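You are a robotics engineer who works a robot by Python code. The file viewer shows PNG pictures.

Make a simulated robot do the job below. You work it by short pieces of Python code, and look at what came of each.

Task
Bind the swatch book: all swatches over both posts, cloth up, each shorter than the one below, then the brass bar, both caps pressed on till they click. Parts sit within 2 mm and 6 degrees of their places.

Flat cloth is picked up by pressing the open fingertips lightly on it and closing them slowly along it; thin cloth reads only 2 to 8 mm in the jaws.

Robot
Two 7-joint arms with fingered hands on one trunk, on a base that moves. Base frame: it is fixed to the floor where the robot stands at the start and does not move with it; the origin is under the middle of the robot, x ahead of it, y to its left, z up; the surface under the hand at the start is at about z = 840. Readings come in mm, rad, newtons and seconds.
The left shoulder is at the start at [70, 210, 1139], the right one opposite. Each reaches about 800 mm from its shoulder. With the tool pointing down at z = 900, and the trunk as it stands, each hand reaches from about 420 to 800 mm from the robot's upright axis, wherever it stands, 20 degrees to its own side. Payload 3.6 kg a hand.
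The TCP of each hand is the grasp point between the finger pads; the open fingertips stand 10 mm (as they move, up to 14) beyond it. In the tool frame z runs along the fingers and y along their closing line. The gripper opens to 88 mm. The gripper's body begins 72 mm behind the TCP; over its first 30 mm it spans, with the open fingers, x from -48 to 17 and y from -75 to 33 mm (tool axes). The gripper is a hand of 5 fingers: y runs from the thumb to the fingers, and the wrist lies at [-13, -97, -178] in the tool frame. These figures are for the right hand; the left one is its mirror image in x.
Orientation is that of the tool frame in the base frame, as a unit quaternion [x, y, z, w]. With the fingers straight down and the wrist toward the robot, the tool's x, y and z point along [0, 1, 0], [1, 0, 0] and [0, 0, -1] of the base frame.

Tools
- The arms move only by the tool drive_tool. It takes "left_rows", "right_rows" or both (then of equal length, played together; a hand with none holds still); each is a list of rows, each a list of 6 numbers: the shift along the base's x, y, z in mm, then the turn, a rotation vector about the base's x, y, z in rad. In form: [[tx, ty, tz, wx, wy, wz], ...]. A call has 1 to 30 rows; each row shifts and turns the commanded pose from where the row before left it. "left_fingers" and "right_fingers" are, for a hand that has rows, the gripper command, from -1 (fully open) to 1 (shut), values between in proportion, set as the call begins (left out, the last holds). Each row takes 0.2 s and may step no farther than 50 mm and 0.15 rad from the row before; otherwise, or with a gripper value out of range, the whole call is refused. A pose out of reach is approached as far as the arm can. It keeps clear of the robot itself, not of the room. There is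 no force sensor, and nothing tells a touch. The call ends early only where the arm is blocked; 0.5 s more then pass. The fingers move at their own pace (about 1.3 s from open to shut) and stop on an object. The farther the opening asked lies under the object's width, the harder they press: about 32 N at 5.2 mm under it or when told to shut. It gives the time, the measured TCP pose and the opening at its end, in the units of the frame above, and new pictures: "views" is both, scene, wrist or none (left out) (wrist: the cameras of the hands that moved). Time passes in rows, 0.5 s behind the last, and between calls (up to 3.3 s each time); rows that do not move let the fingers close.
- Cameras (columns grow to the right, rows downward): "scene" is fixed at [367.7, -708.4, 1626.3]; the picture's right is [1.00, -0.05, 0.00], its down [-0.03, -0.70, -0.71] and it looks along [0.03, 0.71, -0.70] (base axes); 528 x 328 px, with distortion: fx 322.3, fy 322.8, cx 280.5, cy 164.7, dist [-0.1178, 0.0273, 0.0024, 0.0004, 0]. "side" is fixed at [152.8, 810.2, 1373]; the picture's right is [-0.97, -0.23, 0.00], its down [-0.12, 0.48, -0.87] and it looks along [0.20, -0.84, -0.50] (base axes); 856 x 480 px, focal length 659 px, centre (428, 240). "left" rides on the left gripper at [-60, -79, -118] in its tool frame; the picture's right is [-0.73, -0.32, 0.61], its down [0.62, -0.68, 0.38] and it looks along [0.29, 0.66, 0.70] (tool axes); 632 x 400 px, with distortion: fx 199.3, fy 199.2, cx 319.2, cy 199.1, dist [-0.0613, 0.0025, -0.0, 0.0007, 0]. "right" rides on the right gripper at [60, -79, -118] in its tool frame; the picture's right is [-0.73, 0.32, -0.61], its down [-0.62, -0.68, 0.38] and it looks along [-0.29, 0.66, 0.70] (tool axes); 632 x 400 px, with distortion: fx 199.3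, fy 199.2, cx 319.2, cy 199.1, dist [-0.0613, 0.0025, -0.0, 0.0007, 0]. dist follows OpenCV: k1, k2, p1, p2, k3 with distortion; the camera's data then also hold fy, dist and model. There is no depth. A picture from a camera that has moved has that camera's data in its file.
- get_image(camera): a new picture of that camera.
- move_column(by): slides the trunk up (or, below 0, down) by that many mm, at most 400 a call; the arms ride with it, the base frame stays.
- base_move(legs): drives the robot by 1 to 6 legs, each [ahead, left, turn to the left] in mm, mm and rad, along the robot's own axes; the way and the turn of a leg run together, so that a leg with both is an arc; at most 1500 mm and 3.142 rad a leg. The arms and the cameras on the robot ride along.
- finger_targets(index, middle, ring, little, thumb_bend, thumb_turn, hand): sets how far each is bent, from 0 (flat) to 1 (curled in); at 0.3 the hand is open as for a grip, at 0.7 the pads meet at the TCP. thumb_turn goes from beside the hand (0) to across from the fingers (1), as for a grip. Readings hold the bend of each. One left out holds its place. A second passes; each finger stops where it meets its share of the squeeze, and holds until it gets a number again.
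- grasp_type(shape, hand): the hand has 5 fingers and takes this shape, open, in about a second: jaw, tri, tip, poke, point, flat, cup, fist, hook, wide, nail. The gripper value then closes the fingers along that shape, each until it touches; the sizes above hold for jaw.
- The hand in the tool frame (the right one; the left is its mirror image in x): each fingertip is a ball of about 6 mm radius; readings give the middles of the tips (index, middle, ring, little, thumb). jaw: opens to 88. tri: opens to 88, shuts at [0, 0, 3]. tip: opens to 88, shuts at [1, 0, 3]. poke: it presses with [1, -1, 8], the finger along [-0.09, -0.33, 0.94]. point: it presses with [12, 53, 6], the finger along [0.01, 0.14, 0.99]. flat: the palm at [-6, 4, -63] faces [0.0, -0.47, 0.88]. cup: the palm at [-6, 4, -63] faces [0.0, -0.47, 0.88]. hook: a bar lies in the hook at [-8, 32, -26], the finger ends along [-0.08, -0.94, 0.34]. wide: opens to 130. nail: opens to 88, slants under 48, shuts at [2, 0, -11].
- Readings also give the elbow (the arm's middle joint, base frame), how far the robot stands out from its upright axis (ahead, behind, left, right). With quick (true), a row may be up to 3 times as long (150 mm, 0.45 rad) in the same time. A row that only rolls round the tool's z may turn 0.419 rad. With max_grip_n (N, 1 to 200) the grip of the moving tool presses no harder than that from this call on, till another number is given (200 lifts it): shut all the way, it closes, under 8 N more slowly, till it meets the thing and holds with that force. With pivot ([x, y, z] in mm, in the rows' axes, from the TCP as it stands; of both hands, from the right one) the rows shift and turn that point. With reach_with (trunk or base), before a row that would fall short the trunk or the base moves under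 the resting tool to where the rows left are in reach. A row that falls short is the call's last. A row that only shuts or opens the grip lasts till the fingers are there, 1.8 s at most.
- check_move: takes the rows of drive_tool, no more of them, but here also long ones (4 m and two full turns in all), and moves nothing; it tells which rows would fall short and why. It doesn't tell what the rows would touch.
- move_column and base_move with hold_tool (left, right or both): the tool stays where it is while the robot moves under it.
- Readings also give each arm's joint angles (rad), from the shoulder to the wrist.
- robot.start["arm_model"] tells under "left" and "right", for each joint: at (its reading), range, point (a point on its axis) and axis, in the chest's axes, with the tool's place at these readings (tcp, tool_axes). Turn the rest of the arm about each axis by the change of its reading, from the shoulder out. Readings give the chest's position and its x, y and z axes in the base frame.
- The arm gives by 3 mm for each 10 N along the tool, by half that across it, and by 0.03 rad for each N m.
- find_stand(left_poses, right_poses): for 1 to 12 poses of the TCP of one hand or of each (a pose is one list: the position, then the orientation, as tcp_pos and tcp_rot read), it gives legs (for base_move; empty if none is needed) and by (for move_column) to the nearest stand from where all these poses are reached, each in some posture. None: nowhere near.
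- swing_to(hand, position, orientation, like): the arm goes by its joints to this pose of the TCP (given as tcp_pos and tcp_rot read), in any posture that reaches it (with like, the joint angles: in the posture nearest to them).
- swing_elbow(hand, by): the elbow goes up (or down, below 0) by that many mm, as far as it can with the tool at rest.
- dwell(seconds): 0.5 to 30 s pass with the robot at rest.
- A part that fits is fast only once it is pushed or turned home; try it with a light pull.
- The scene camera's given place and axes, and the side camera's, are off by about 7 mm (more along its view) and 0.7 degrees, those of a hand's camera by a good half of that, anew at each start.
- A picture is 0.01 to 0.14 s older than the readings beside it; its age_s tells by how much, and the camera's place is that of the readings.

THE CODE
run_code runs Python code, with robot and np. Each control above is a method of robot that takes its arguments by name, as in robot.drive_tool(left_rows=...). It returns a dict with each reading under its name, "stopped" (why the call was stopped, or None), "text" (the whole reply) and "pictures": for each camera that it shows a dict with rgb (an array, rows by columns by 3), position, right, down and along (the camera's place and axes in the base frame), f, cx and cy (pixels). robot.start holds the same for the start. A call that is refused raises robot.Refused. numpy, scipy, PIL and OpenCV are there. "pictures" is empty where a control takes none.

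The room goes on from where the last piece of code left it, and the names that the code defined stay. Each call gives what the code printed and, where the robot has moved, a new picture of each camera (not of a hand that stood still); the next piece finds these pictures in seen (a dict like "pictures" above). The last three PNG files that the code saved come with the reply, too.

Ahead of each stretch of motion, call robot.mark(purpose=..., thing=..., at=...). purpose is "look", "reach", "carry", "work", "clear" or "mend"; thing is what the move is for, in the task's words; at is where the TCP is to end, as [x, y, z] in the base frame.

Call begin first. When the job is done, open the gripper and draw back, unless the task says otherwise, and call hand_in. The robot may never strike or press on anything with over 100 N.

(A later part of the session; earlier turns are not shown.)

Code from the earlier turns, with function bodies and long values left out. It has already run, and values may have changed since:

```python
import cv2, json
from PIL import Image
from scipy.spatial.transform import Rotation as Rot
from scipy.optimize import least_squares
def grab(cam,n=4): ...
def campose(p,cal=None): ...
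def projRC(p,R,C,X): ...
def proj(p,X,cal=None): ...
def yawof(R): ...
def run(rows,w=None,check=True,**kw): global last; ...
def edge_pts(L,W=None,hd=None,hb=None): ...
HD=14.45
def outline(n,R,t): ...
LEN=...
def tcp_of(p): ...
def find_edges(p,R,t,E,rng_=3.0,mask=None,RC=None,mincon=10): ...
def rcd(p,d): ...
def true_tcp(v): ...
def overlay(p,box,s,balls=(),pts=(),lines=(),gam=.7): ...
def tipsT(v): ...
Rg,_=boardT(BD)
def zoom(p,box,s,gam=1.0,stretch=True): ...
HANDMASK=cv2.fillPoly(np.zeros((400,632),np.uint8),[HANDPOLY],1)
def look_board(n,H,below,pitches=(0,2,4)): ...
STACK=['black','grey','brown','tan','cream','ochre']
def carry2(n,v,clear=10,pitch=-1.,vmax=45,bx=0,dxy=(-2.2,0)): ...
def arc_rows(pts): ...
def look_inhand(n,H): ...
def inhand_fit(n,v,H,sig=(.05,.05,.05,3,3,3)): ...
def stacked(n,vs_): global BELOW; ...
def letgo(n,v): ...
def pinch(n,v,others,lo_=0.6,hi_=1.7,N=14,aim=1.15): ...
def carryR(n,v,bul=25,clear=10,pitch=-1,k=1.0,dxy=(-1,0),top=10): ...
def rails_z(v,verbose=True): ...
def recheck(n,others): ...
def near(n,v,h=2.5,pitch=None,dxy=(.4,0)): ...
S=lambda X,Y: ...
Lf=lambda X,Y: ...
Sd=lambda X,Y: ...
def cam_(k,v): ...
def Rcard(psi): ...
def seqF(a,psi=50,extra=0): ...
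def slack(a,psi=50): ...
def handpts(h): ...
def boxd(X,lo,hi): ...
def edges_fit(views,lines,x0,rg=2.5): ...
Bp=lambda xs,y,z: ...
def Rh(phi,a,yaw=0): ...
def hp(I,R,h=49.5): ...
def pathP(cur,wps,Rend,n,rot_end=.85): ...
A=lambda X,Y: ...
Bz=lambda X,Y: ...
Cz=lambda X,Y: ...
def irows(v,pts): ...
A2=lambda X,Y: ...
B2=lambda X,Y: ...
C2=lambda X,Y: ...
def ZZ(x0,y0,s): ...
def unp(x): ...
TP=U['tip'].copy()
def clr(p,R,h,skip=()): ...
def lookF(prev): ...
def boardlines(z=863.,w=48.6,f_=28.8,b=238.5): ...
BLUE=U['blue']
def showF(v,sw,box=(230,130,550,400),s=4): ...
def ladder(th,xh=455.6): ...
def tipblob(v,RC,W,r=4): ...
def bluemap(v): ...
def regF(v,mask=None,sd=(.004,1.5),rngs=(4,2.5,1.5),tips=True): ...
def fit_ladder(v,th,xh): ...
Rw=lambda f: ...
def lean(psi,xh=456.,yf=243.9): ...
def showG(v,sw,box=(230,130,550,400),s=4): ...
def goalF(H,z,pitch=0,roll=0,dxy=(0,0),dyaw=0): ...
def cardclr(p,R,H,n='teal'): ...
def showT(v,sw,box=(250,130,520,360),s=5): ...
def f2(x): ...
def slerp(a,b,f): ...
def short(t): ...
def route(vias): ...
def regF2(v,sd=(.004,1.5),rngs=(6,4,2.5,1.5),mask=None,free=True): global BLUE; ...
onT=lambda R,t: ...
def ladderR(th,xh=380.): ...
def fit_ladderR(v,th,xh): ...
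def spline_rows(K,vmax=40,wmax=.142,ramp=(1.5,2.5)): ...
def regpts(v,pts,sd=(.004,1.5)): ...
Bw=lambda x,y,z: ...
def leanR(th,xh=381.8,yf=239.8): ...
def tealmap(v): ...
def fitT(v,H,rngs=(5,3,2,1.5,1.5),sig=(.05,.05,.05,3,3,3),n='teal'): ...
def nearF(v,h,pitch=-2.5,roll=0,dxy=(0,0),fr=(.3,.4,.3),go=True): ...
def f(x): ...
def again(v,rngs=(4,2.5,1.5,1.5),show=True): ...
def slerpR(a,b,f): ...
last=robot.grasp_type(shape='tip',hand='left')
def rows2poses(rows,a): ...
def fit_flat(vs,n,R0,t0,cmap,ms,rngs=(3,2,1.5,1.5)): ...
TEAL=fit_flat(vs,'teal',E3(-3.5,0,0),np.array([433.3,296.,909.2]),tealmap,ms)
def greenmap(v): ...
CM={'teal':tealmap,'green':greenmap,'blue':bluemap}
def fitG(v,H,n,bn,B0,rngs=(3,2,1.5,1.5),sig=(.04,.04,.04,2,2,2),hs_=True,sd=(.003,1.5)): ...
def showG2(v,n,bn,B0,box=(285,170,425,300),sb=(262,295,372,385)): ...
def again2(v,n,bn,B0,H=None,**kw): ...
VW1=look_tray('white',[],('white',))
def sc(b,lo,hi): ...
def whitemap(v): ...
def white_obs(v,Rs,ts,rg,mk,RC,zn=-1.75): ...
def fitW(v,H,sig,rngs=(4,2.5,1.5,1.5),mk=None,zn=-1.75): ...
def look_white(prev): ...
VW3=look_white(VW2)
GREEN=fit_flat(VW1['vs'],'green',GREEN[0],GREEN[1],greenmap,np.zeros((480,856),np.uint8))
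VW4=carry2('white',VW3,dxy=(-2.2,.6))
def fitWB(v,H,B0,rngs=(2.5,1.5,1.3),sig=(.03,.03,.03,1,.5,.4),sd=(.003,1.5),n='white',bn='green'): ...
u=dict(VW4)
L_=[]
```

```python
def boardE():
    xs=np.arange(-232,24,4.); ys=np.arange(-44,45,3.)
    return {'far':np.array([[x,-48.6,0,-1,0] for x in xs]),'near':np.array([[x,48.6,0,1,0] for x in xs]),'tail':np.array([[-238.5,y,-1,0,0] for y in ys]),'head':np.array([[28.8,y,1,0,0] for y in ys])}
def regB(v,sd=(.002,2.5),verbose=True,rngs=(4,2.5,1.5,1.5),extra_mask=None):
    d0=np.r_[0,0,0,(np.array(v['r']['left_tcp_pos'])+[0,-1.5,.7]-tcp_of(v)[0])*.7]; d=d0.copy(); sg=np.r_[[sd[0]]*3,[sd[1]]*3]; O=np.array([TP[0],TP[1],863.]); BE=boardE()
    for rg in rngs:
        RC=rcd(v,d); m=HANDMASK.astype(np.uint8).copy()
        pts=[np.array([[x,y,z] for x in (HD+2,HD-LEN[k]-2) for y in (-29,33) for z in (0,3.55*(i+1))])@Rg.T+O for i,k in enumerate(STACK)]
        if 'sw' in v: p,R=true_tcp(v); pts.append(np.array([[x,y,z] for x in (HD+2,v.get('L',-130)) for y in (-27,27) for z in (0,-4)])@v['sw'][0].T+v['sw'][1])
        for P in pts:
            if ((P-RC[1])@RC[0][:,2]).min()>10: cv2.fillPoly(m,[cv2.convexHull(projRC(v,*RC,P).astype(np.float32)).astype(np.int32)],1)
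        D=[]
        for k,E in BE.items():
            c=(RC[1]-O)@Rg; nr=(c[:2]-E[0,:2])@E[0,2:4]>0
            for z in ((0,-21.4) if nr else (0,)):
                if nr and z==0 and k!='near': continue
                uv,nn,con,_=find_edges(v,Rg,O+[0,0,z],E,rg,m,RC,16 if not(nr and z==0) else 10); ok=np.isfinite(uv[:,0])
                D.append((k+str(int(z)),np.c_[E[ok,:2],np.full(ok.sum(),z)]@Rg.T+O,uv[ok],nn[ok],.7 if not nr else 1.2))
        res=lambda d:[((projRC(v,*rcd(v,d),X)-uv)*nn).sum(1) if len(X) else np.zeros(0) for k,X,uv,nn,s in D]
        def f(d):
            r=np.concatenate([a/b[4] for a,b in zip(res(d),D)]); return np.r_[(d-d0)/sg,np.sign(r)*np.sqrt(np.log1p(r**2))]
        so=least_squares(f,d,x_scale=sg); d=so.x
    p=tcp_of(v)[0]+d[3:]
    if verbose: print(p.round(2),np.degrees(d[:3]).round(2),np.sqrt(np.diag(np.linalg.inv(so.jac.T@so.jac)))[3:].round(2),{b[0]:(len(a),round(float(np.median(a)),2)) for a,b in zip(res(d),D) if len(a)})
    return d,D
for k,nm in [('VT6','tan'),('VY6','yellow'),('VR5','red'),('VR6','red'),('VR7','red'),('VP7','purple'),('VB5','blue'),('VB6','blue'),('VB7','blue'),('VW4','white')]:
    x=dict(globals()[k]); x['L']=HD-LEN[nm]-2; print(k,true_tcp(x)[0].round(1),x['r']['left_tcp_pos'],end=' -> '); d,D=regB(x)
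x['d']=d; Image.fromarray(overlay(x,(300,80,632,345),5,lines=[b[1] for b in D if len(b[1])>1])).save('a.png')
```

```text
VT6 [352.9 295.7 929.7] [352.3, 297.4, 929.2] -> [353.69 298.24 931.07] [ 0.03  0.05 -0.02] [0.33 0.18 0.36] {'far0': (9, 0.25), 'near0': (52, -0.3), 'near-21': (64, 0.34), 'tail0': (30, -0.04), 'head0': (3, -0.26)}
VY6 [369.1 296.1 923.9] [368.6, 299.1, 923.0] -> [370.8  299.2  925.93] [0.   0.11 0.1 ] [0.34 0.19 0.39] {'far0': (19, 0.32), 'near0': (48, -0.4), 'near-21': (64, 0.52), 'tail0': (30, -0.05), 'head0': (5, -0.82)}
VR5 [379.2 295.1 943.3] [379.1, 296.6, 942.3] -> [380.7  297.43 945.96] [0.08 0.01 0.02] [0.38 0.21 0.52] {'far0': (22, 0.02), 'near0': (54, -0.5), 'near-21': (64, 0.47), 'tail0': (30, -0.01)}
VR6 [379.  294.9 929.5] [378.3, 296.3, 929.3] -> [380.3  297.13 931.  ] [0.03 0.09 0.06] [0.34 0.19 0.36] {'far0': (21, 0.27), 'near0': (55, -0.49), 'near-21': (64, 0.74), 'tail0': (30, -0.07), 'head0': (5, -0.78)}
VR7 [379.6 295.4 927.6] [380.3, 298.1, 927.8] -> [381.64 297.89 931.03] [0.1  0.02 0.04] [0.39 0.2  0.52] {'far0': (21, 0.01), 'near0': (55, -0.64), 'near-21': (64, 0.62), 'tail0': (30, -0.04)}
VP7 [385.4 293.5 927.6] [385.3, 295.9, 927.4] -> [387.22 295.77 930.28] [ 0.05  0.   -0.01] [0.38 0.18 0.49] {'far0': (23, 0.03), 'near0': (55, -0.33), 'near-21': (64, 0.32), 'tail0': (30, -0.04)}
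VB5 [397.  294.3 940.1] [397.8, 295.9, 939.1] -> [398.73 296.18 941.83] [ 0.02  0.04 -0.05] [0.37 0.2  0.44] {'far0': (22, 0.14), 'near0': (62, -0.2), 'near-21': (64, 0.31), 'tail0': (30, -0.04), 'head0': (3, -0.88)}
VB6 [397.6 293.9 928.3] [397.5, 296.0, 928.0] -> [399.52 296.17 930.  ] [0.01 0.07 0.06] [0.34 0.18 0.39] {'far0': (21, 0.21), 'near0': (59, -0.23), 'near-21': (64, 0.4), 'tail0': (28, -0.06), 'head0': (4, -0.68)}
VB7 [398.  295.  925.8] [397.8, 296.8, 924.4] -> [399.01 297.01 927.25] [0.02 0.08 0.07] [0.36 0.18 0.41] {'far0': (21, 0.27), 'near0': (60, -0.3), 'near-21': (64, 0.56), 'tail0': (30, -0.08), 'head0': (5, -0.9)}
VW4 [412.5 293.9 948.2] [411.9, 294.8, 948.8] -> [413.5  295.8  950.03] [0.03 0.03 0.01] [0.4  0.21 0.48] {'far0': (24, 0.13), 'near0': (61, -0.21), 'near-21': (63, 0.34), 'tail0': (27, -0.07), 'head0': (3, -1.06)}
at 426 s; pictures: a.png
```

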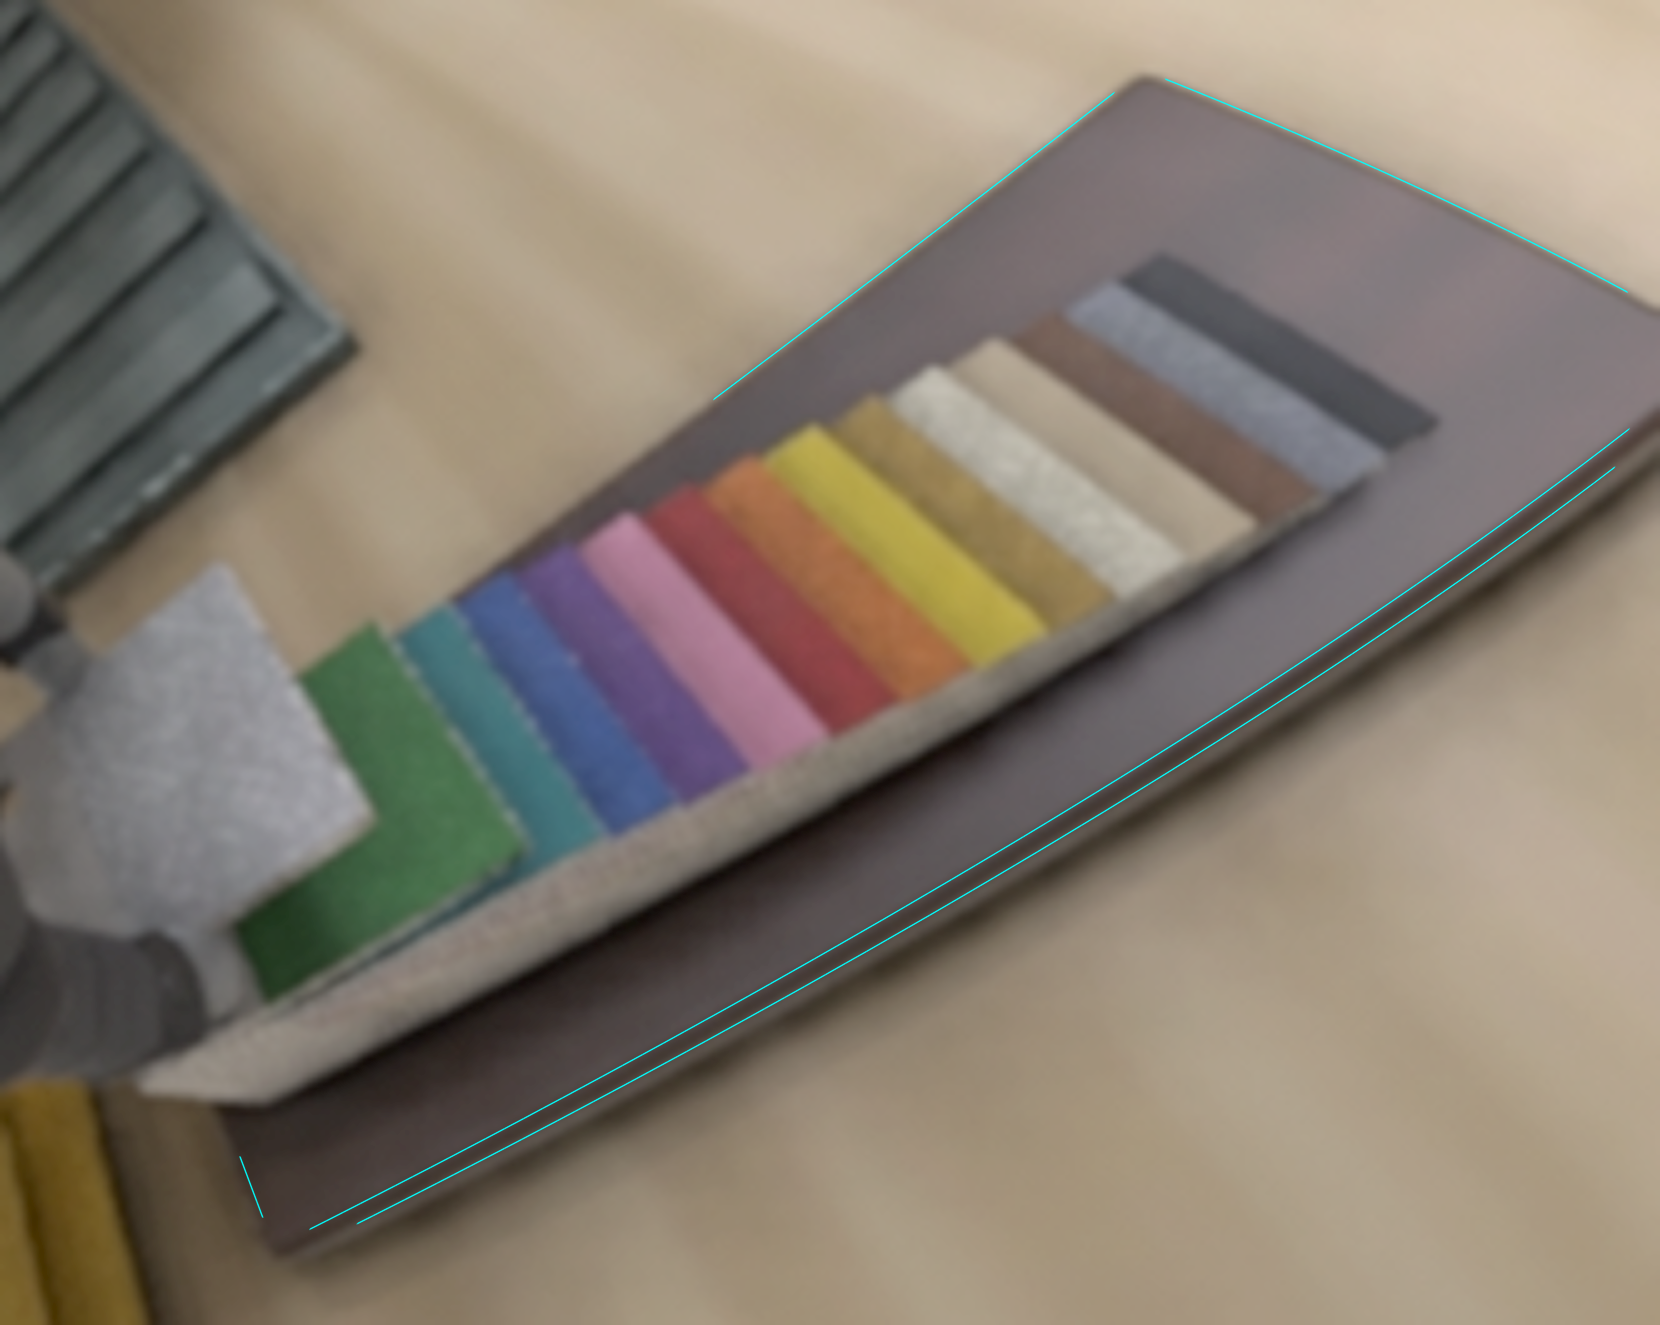

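```python
d=np.array([1.5,1.75,-7.2]); w=np.radians([0,0,.45])
run([[float(x) for x in np.r_[d*[l,l,f],w*l]] for l,f in ((.65,.5),(.35,.5))])
def lookWB(Href):
    v=look_board('white',Href,'green',pitches=(-3,0,3)); v['L']=HD-LEN['white']-2
    d,_=regB(v); pB=tcp_of(v)[0]+d[3:]; R=true_tcp(v)[1]; c=pB+R@Href[1]; print('card in board-registered frame',c.round(2),'off',(c[:2]-[434.75,297.7]).round(2))
    u=dict(v); u['d']=v['d']+[0,0,0,0,.8,.5]; fitWB(u,Href,GREEN); showG2(u,'white','green',GREEN,box=(285,180,425,310)); print(last['left_fingertips']); return v,u
HWH=VW3['H']; p,R=true_tcp(VW3); print(HWH[1])
VW5,VW5n=lookWB(HWH)
```

```text
t 427.8 None [412.  297.5 940.7] yaw -89.54 tilt [-0.92 -0.23] w 40.9 q [ 0.44  1.82 -1.31  1.3   2.8  -1.22 -2.29] el [ 218.  288. 1295.] chest 1249.0
[19.76  0.68  1.32]
white score 58 (start 3) t [432.3  297.45 940.5 ] yaw 0.10 head up -0.53 roll -2.20 d [-0.04 -0.06  0.03] [ 1.21 -1.86  1.09]
   tcp in swatch frame [-20.11  -1.46   0.19] pitch in hand 0.86 tips [[-20.0, -29.1, -3.9], [-12.1, -0.9, 49.5], [0.1, 1.0, 55.9], [9.8, 2.2, 60.7], [-20.4, 26.5, -1.0]]
   off aim [-1.26  2.5 ] height of underside over tips 2.6 yaw err 1.33
[413.49 297.84 942.92] [ 0.04  0.04 -0.03] [0.37 0.21 0.41] {'far0': (24, 0.18), 'near0': (59, -0.3), 'near-21': (63, 0.46), 'tail0': (26, -0.06), 'head0': (4, -0.64)}
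card in board-registered frame [433.26 297.26 941.73] off [-1.49 -0.44]
off posts [-1.72  2.9 ] underside over tips 4.8 yaw 1.27 head up -2.20 roll 0.09
  d [-0.05  0.01  0.04] [-0.01  0.69  4.27] [0.15 0.25 0.36] tcp [411.  298.5 944.1] in card [-20.7  -0.2   1.2]
     left {0: (8, -0.18), 1: (6, 0.06), 3: (17, -0.1), 4: (20, 0.05)}
     left {0: (13, 0.33), 1: (4, 0.88), 4: (21, 0.39)}
     left {0: (2, -0.27), 1: (2, 1.18), 4: (21, -0.34)}
     left {0: (2, -0.2), 1: (2, 0.48), 4: (12, -1.09)}
     side {0: (6, -0.01), 1: (6, 0.42), 2: (9, 0.27), 4: (21, 0.41), 5: (7, 0.72), 6: (5, -0.59)}
[[0.0, 27.7, 3.4], [8.8, -1.7, -49.2], [21.1, -3.7, -55.3], [30.8, -5.0, -60.0], [-0.2, -27.9, 1.8]]
at 428 s; pictures: scene, left, side, a.png, b.png
```

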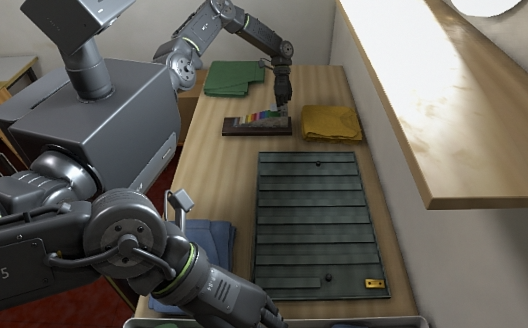

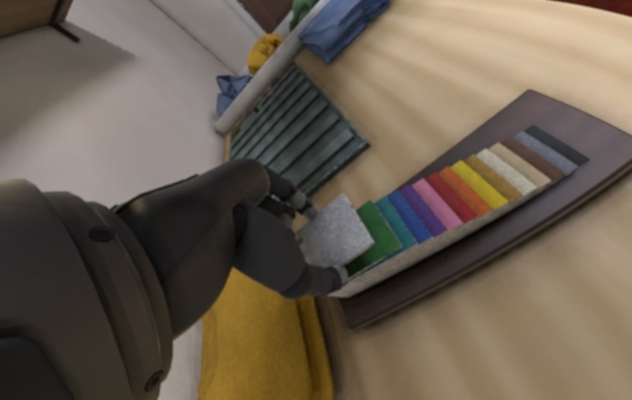

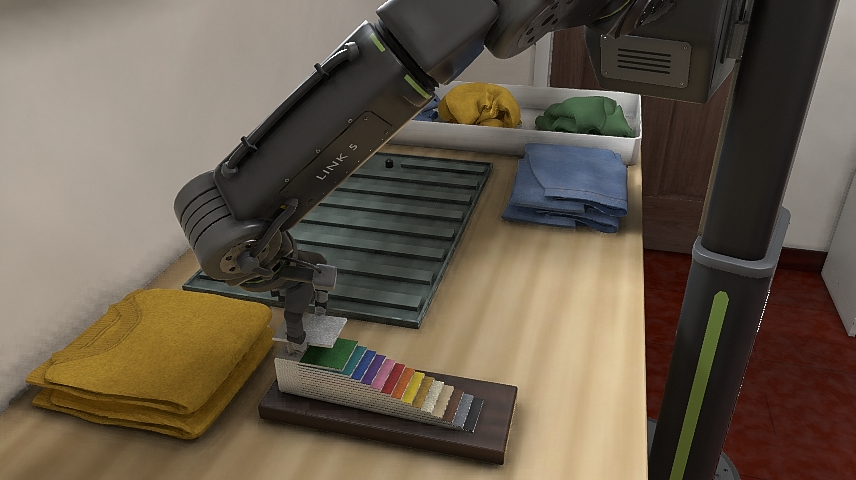

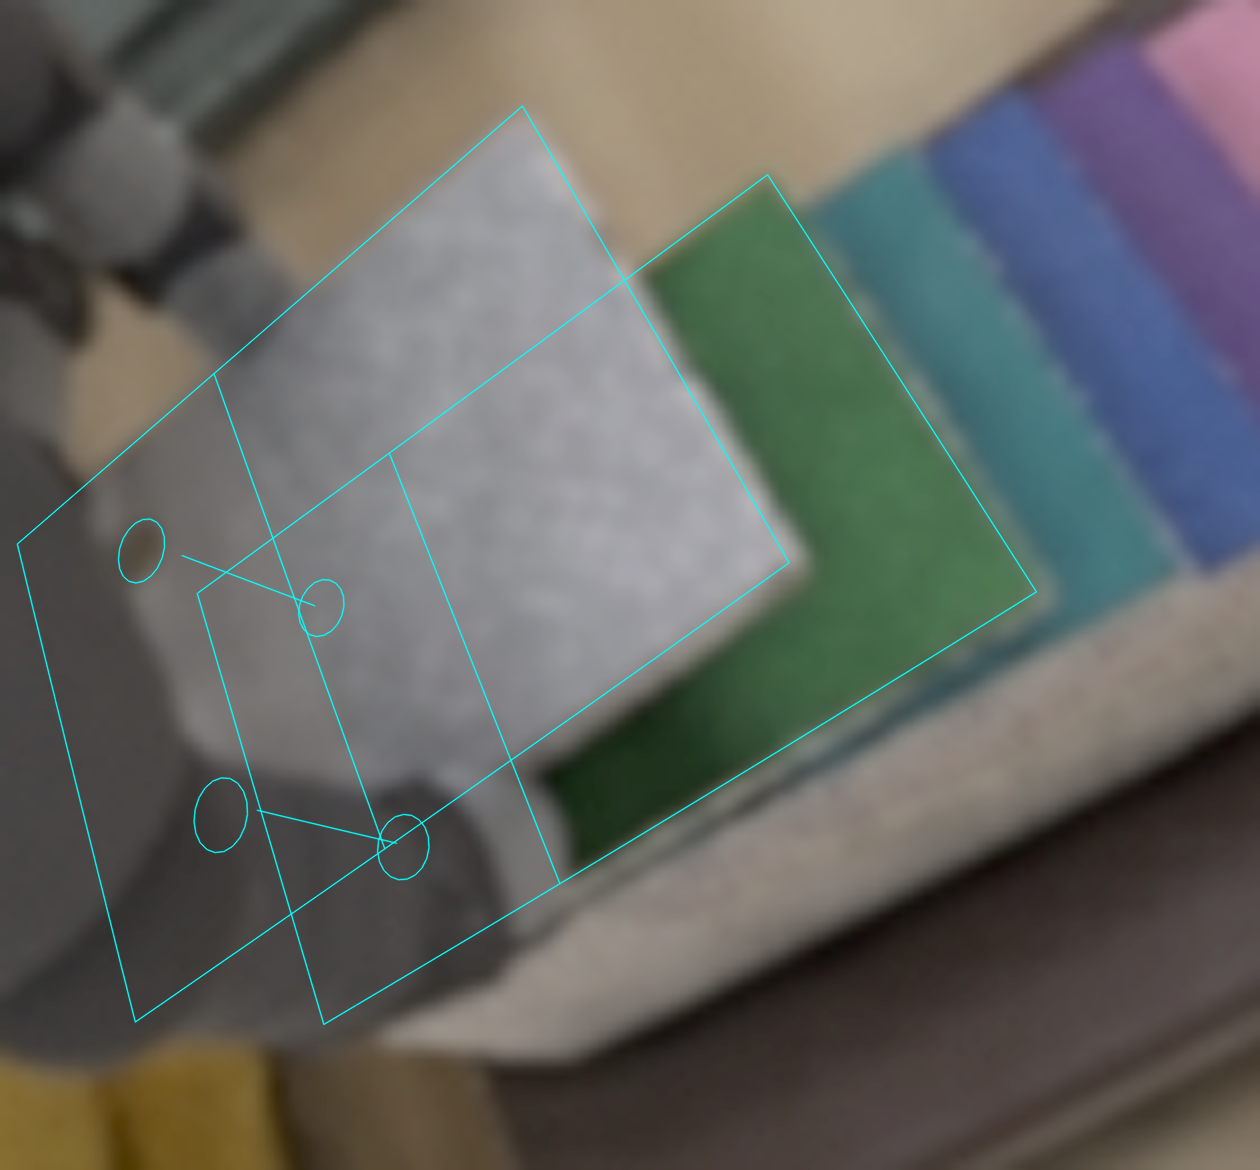

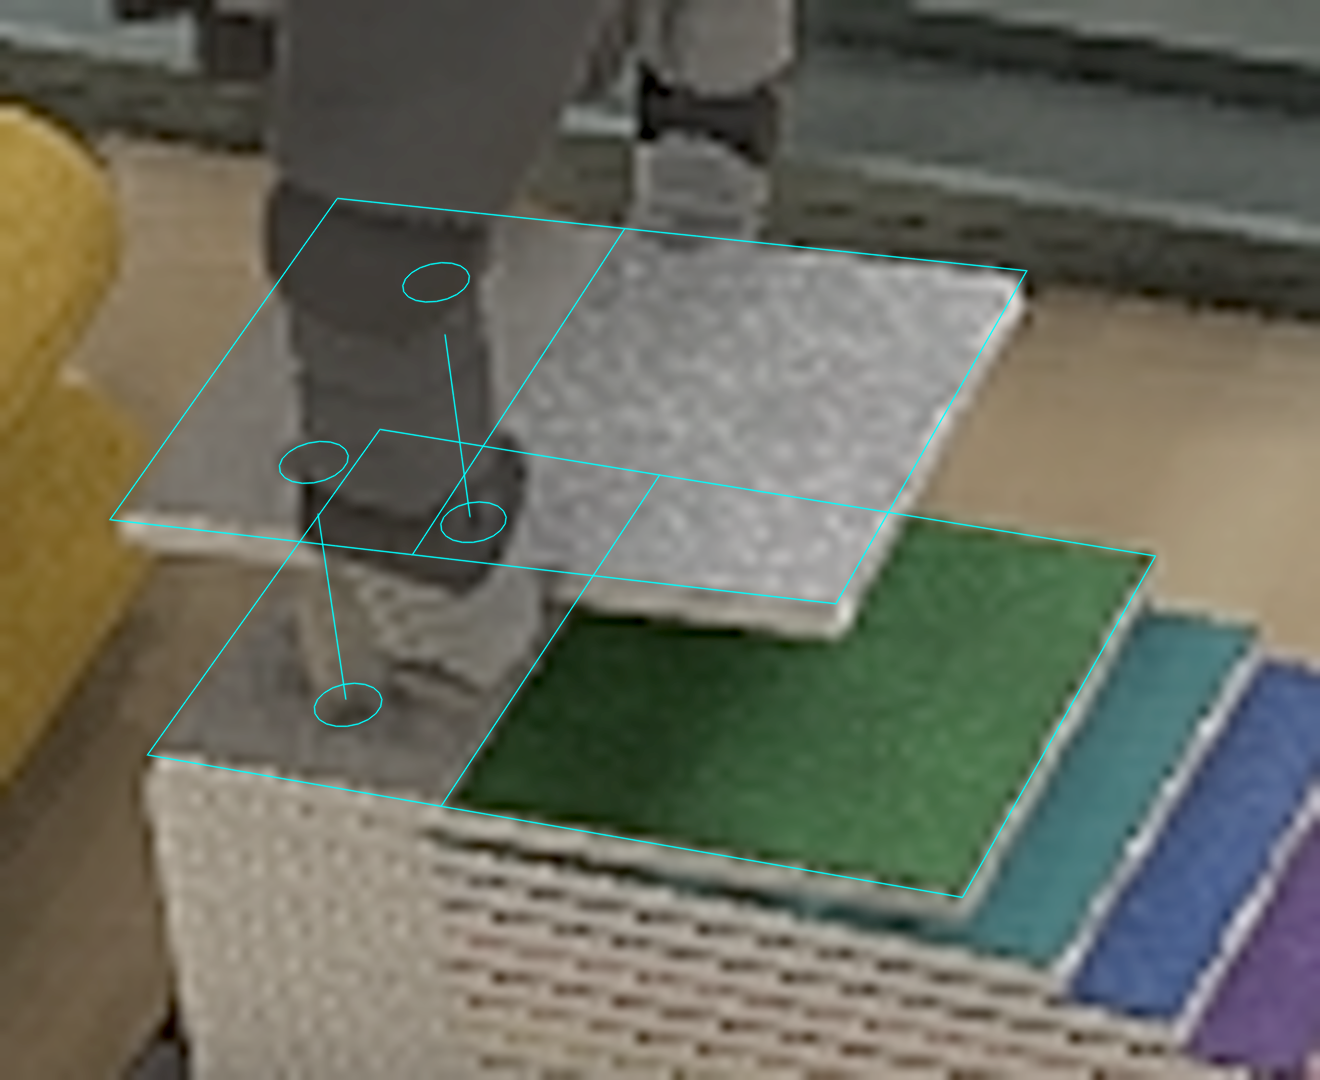

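```python
vc=grab('scene',24); VC_W5=vc
A=VW5n['sw']; Bh=(A[0],A[1]+[1.1,-2.5,-2.3])
box=(262,98,298,128)
ims=[overlay(vc,box,26,lines=outline('white',*S_)[:4]+outline('green',*GREEN)[:4]+boardlines()) for S_ in (A,Bh)]
Image.fromarray(np.hstack(ims)).save('a.png')
Image.fromarray(np.hstack([zoom(vc,box,26,.7),zoom(VW1['vc'],box,26,.7)])).save('b.png')
```

```text
at 428 s; pictures: a.png, b.png
```

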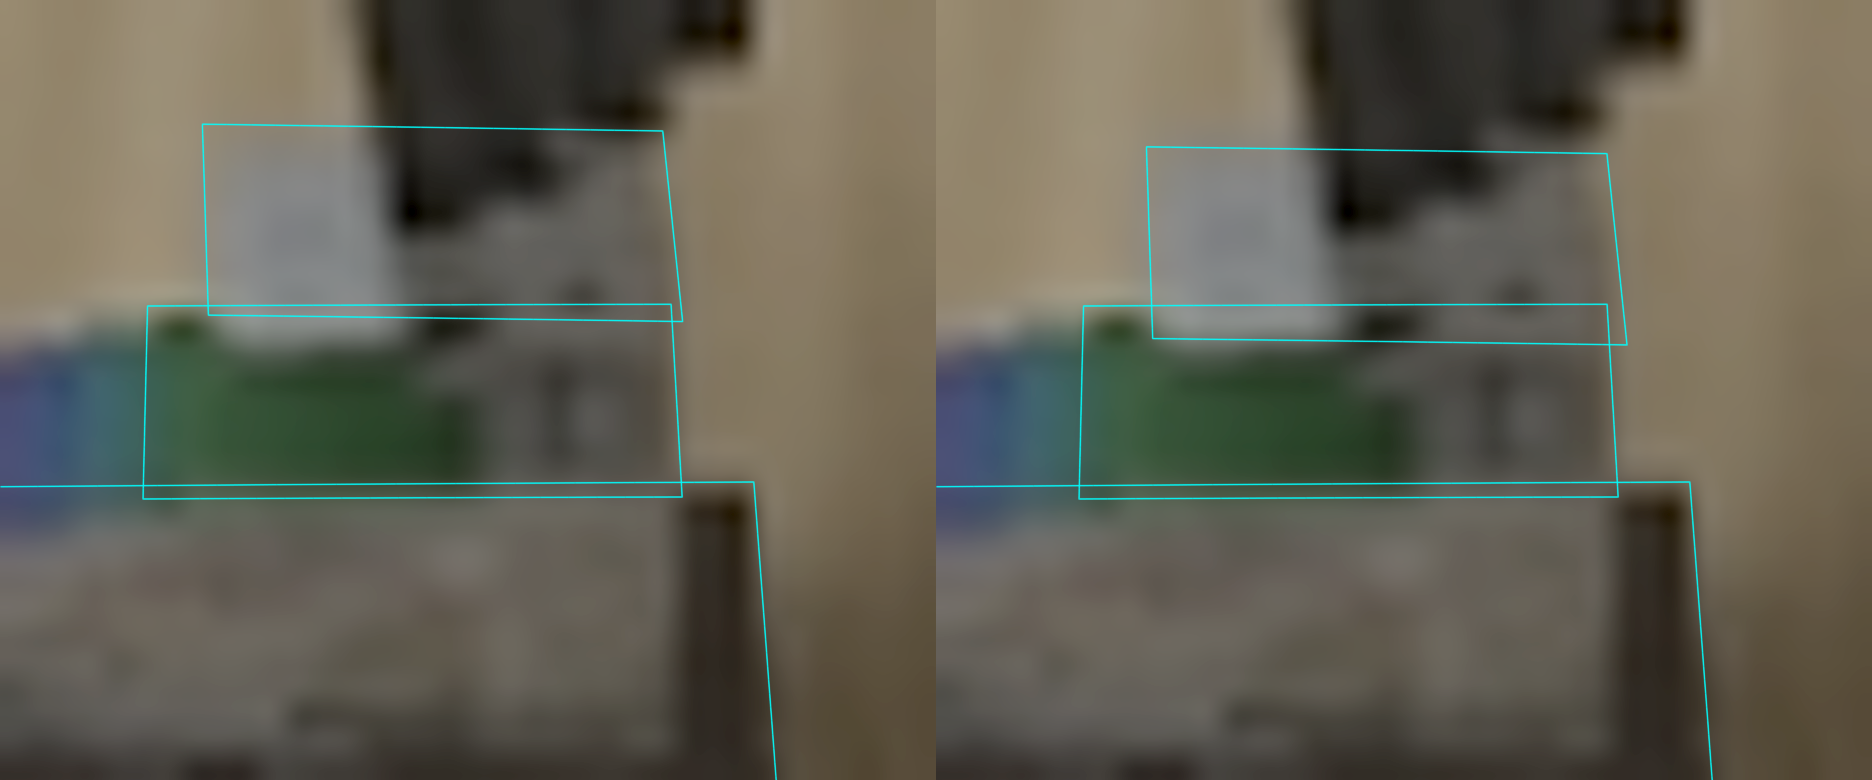

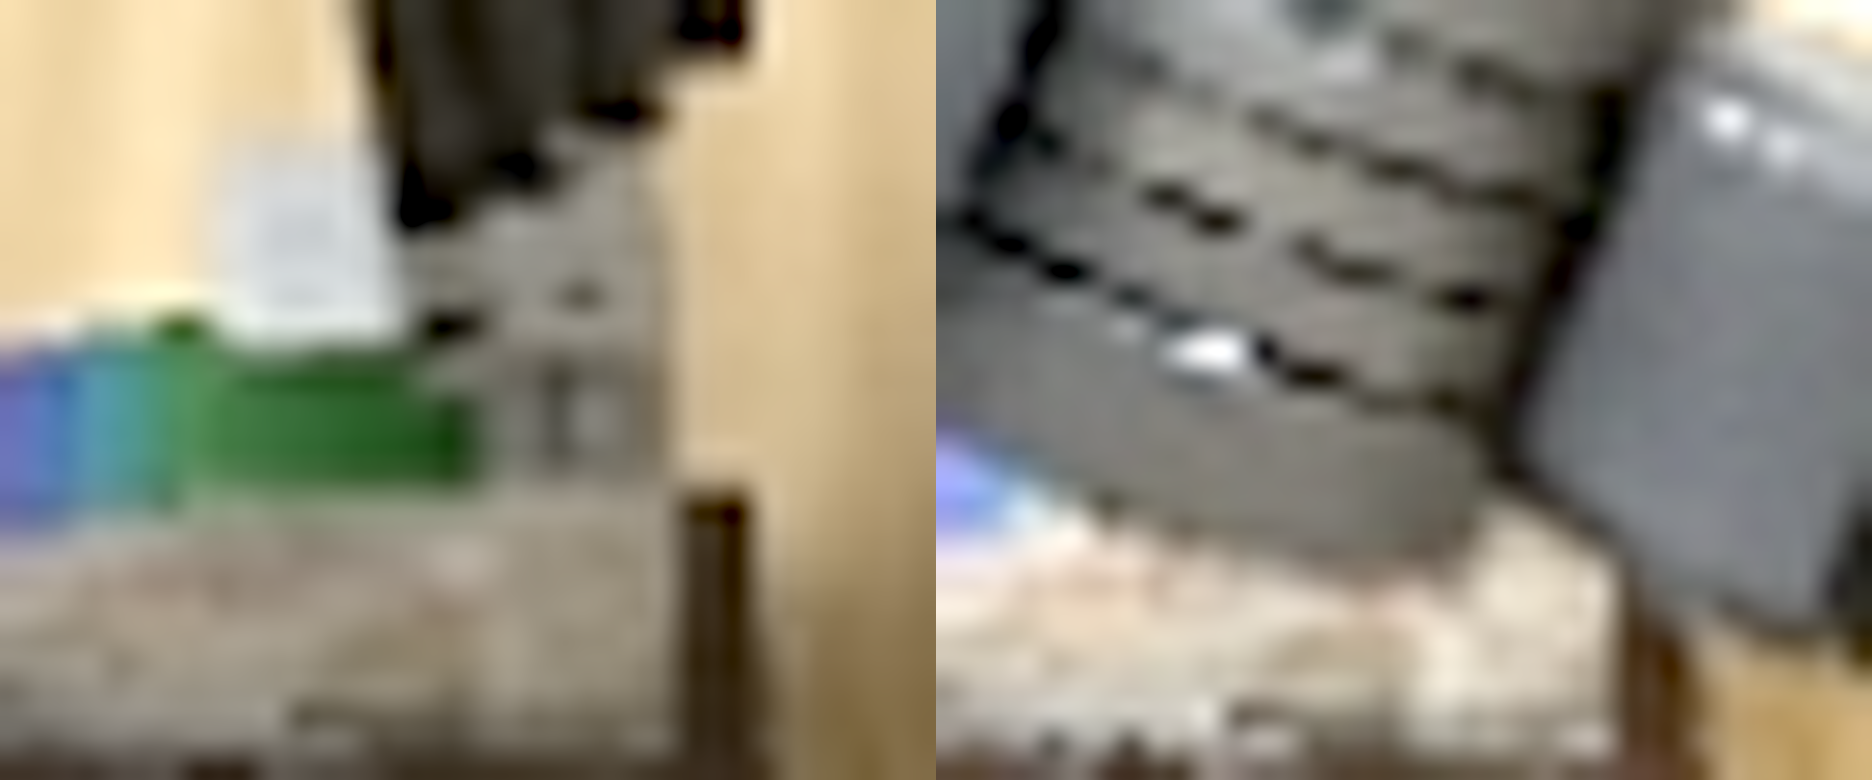

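```python
d=np.array([1.35,-.1,-1.2]); w=np.radians([0,0,-1.15])
run([[float(x) for x in np.r_[d*l,w*l]] for l in (.6,.4)])
Hn=VW5n['H']; Href=(Hn[0],HWH[1]+(Hn[0]-HWH[0])@[19.8,0,0]); print(Href[1])
VW6,VW6n=lookWB(Href)
```

```text
t 428.7 None [414.3 297.1 939.8] yaw -90.57 tilt [-0.92 -0.11] w 40.9 q [ 0.44  1.81 -1.3   1.29  2.78 -1.23 -2.3 ] el [ 223.  290. 1294.] chest 1249.0
[19.75  0.36  1.73]
white score 54 (start -3) t [434.35 296.27 938.75] yaw -2.63 head up -1.96 roll -1.90 d [-0.04  0.05  0.05] [-0.31 -1.69  0.91]
   tcp in swatch frame [-19.82  -1.21   0.91] pitch in hand 2.24 tips [[-18.8, -28.8, -3.0], [-13.0, -0.2, 50.4], [-1.0, 2.1, 57.0], [8.5, 3.6, 62.1], [-20.9, 26.7, -0.4]]
   off aim [0.74 1.32] height of underside over tips 0.8 yaw err -1.40
[415.73 297.62 943.  ] [ 0.09  0.01 -0.03] [0.43 0.21 0.53] {'far0': (23, 0.01), 'near0': (61, -0.43), 'near-21': (63, 0.46), 'tail0': (27, -0.01)}
card in board-registered frame [435.48 296.98 941.35] off [ 0.73 -0.72]
off posts [-0.45  1.9 ] underside over tips 3.5 yaw -1.47 head up -2.74 roll 0.27
  d [-0.07  0.12  0.08] [-2.28  0.86  3.71] [0.14 0.24 0.35] tcp [412.6 298.6 943.2] in card [-20.5  -0.1   1.4]
     left {0: (8, -0.07), 1: (6, 0.07), 3: (18, -0.28), 4: (21, 0.21)}
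     left {0: (14, 0.11), 1: (4, 0.96), 4: (21, 0.19)}
     left {0: (2, -0.4), 1: (1, 1.2), 4: (21, -0.36)}
     left {0: (2, -0.37), 1: (2, 0.72)}
     side {0: (6, -0.12), 1: (7, 0.36), 2: (8, 0.12), 4: (21, 0.38), 5: (6, 0.74), 6: (7, -0.19)}
[[0.0, 27.7, 3.4], [8.8, -1.7, -49.2], [21.1, -3.7, -55.3], [30.8, -5.0, -60.0], [-0.2, -27.9, 1.8]]
at 429 s; pictures: scene, side, a.png, b.png
```

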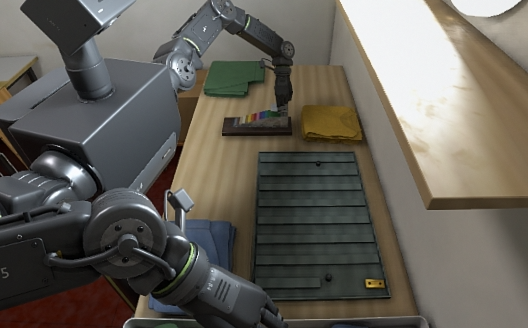

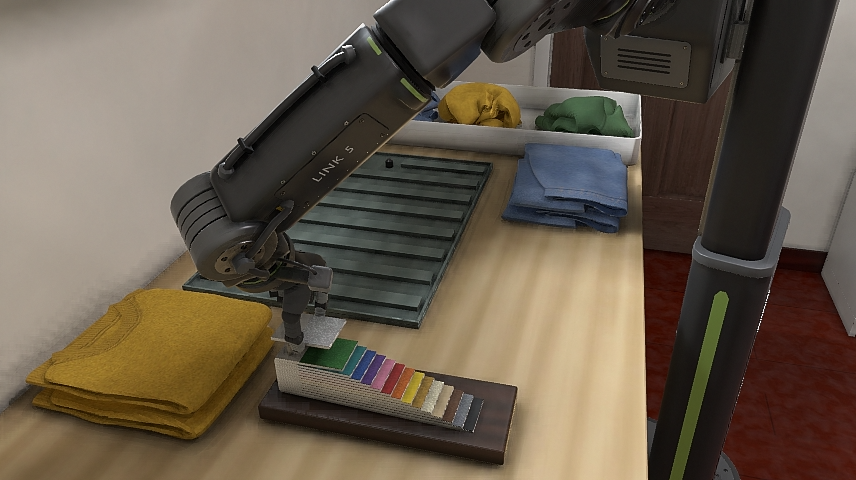

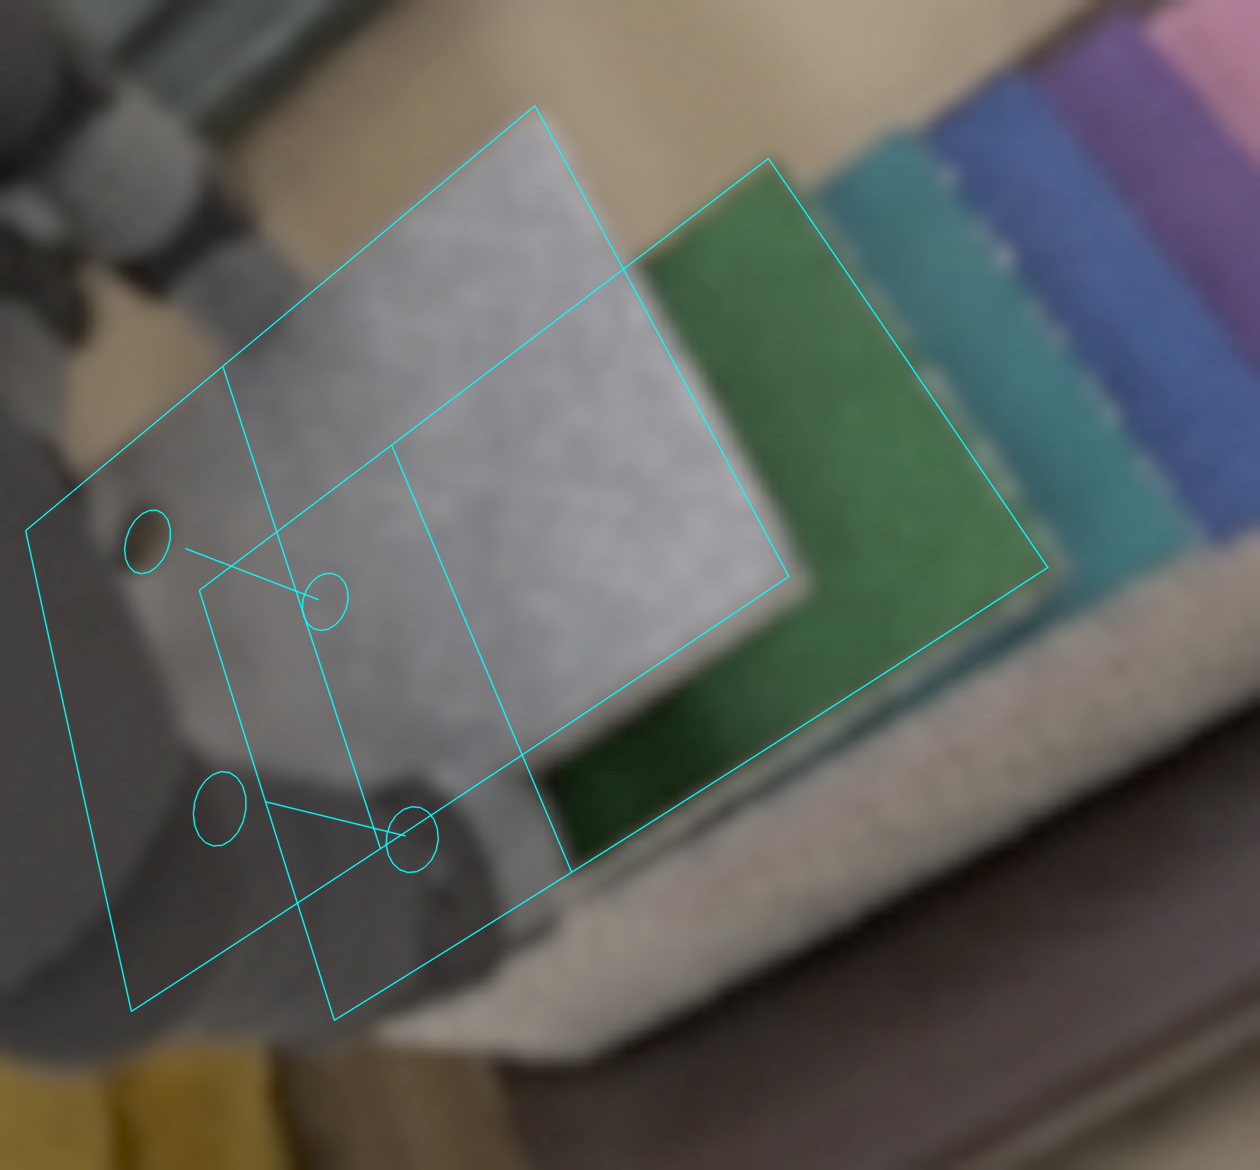

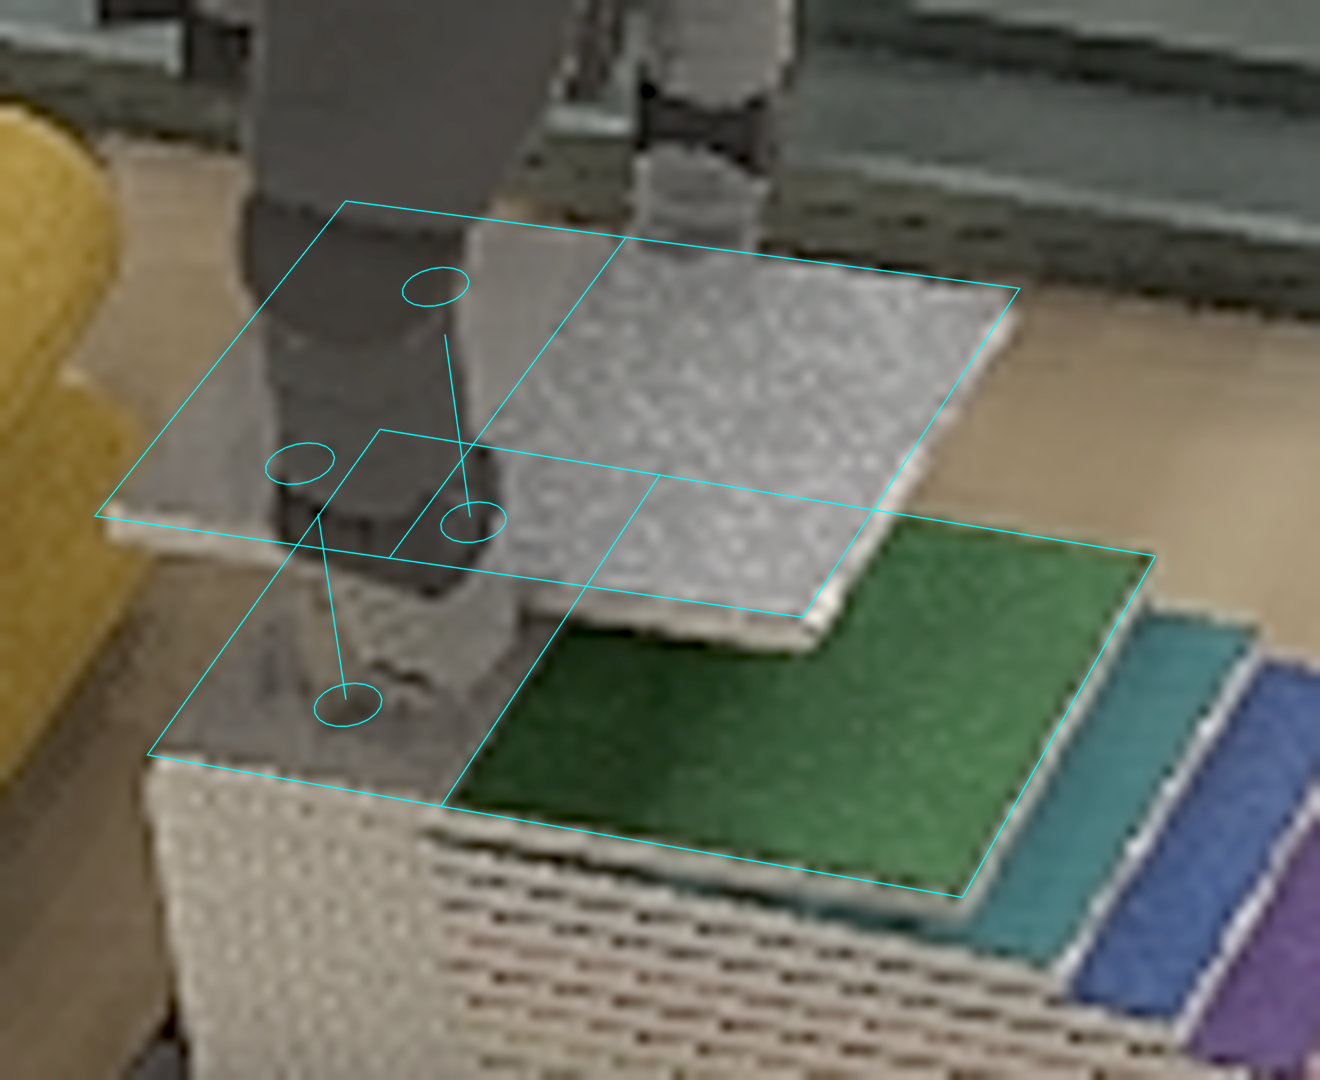

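```python
w=np.radians(.7)
run([[0,.25,-.8,0,0,w*.7],[0,0,-1.4,0,0,w*.3],[0,0,-1.5,0,0,0],[0,0,-1.3,0,0,0]])
Hn=VW6n['H']; Href=(Hn[0],HWH[1]+(Hn[0]-HWH[0])@[19.8,0,0])
VW7,VW7n=lookWB(Href)
```

```text
t 430.1 None [413.7 297.5 933.6] yaw -90.11 tilt [-0.92 -0.11] w 41.4 q [ 0.44  1.8  -1.31  1.28  2.79 -1.22 -2.3 ] el [ 221.  291. 1289.] chest 1249.0
white score 52 (start 3) t [433.49 297.04 935.38] yaw -0.39 head up 1.51 roll -1.10 d [ 0.    0.01 -0.01] [ 0.81 -2.32  0.37]
   tcp in swatch frame [-20.02  -1.87  -0.14] pitch in hand -1.33 tips [[-20.0, -29.6, -3.7], [-10.1, -0.4, 48.9], [2.3, 1.6, 54.7], [12.2, 2.9, 59.2], [-20.3, 26.0, -1.8]]
   off aim [-0.03  2.11] height of underside over tips -2.5 yaw err 0.85
[415.31 297.7  937.92] [ 0.09  0.   -0.05] [0.43 0.2  0.55] {'far0': (20, 0.02), 'near0': (60, -0.43), 'near-21': (62, 0.49), 'tail0': (26, -0.01)}
card in board-registered frame [435.04 296.64 936.12] off [ 0.29 -1.06]
off posts [-0.59  2.86] underside over tips -0.6 yaw 0.57 head up 0.12 roll -0.01
  d [-0.01  0.06  0.01] [-0.46  0.93  3.73] [0.13 0.25 0.36] tcp [412.2 298.6 938.1] in card [-20.5  -0.4   1.4]
     left {0: (8, -0.12), 1: (6, 0.11), 3: (18, -0.17), 4: (21, 0.03)}
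     left {0: (13, 0.18), 1: (4, 1.0), 4: (21, 0.2)}
     left {0: (2, -0.34), 1: (2, 1.23), 4: (21, -0.31)}
     left {0: (2, -0.31), 1: (2, 1.18), 4: (3, -1.29)}
     side {0: (6, -0.08), 1: (6, 0.37), 2: (9, 0.1), 4: (21, 0.22), 5: (7, 1.05), 6: (6, -0.4)}
[[0.0, 27.7, 3.4], [8.8, -1.7, -49.2], [21.1, -3.7, -55.3], [30.8, -5.0, -60.0], [-0.2, -27.9, 1.8]]
at 430 s; pictures: scene, left, side, a.png, b.png
```

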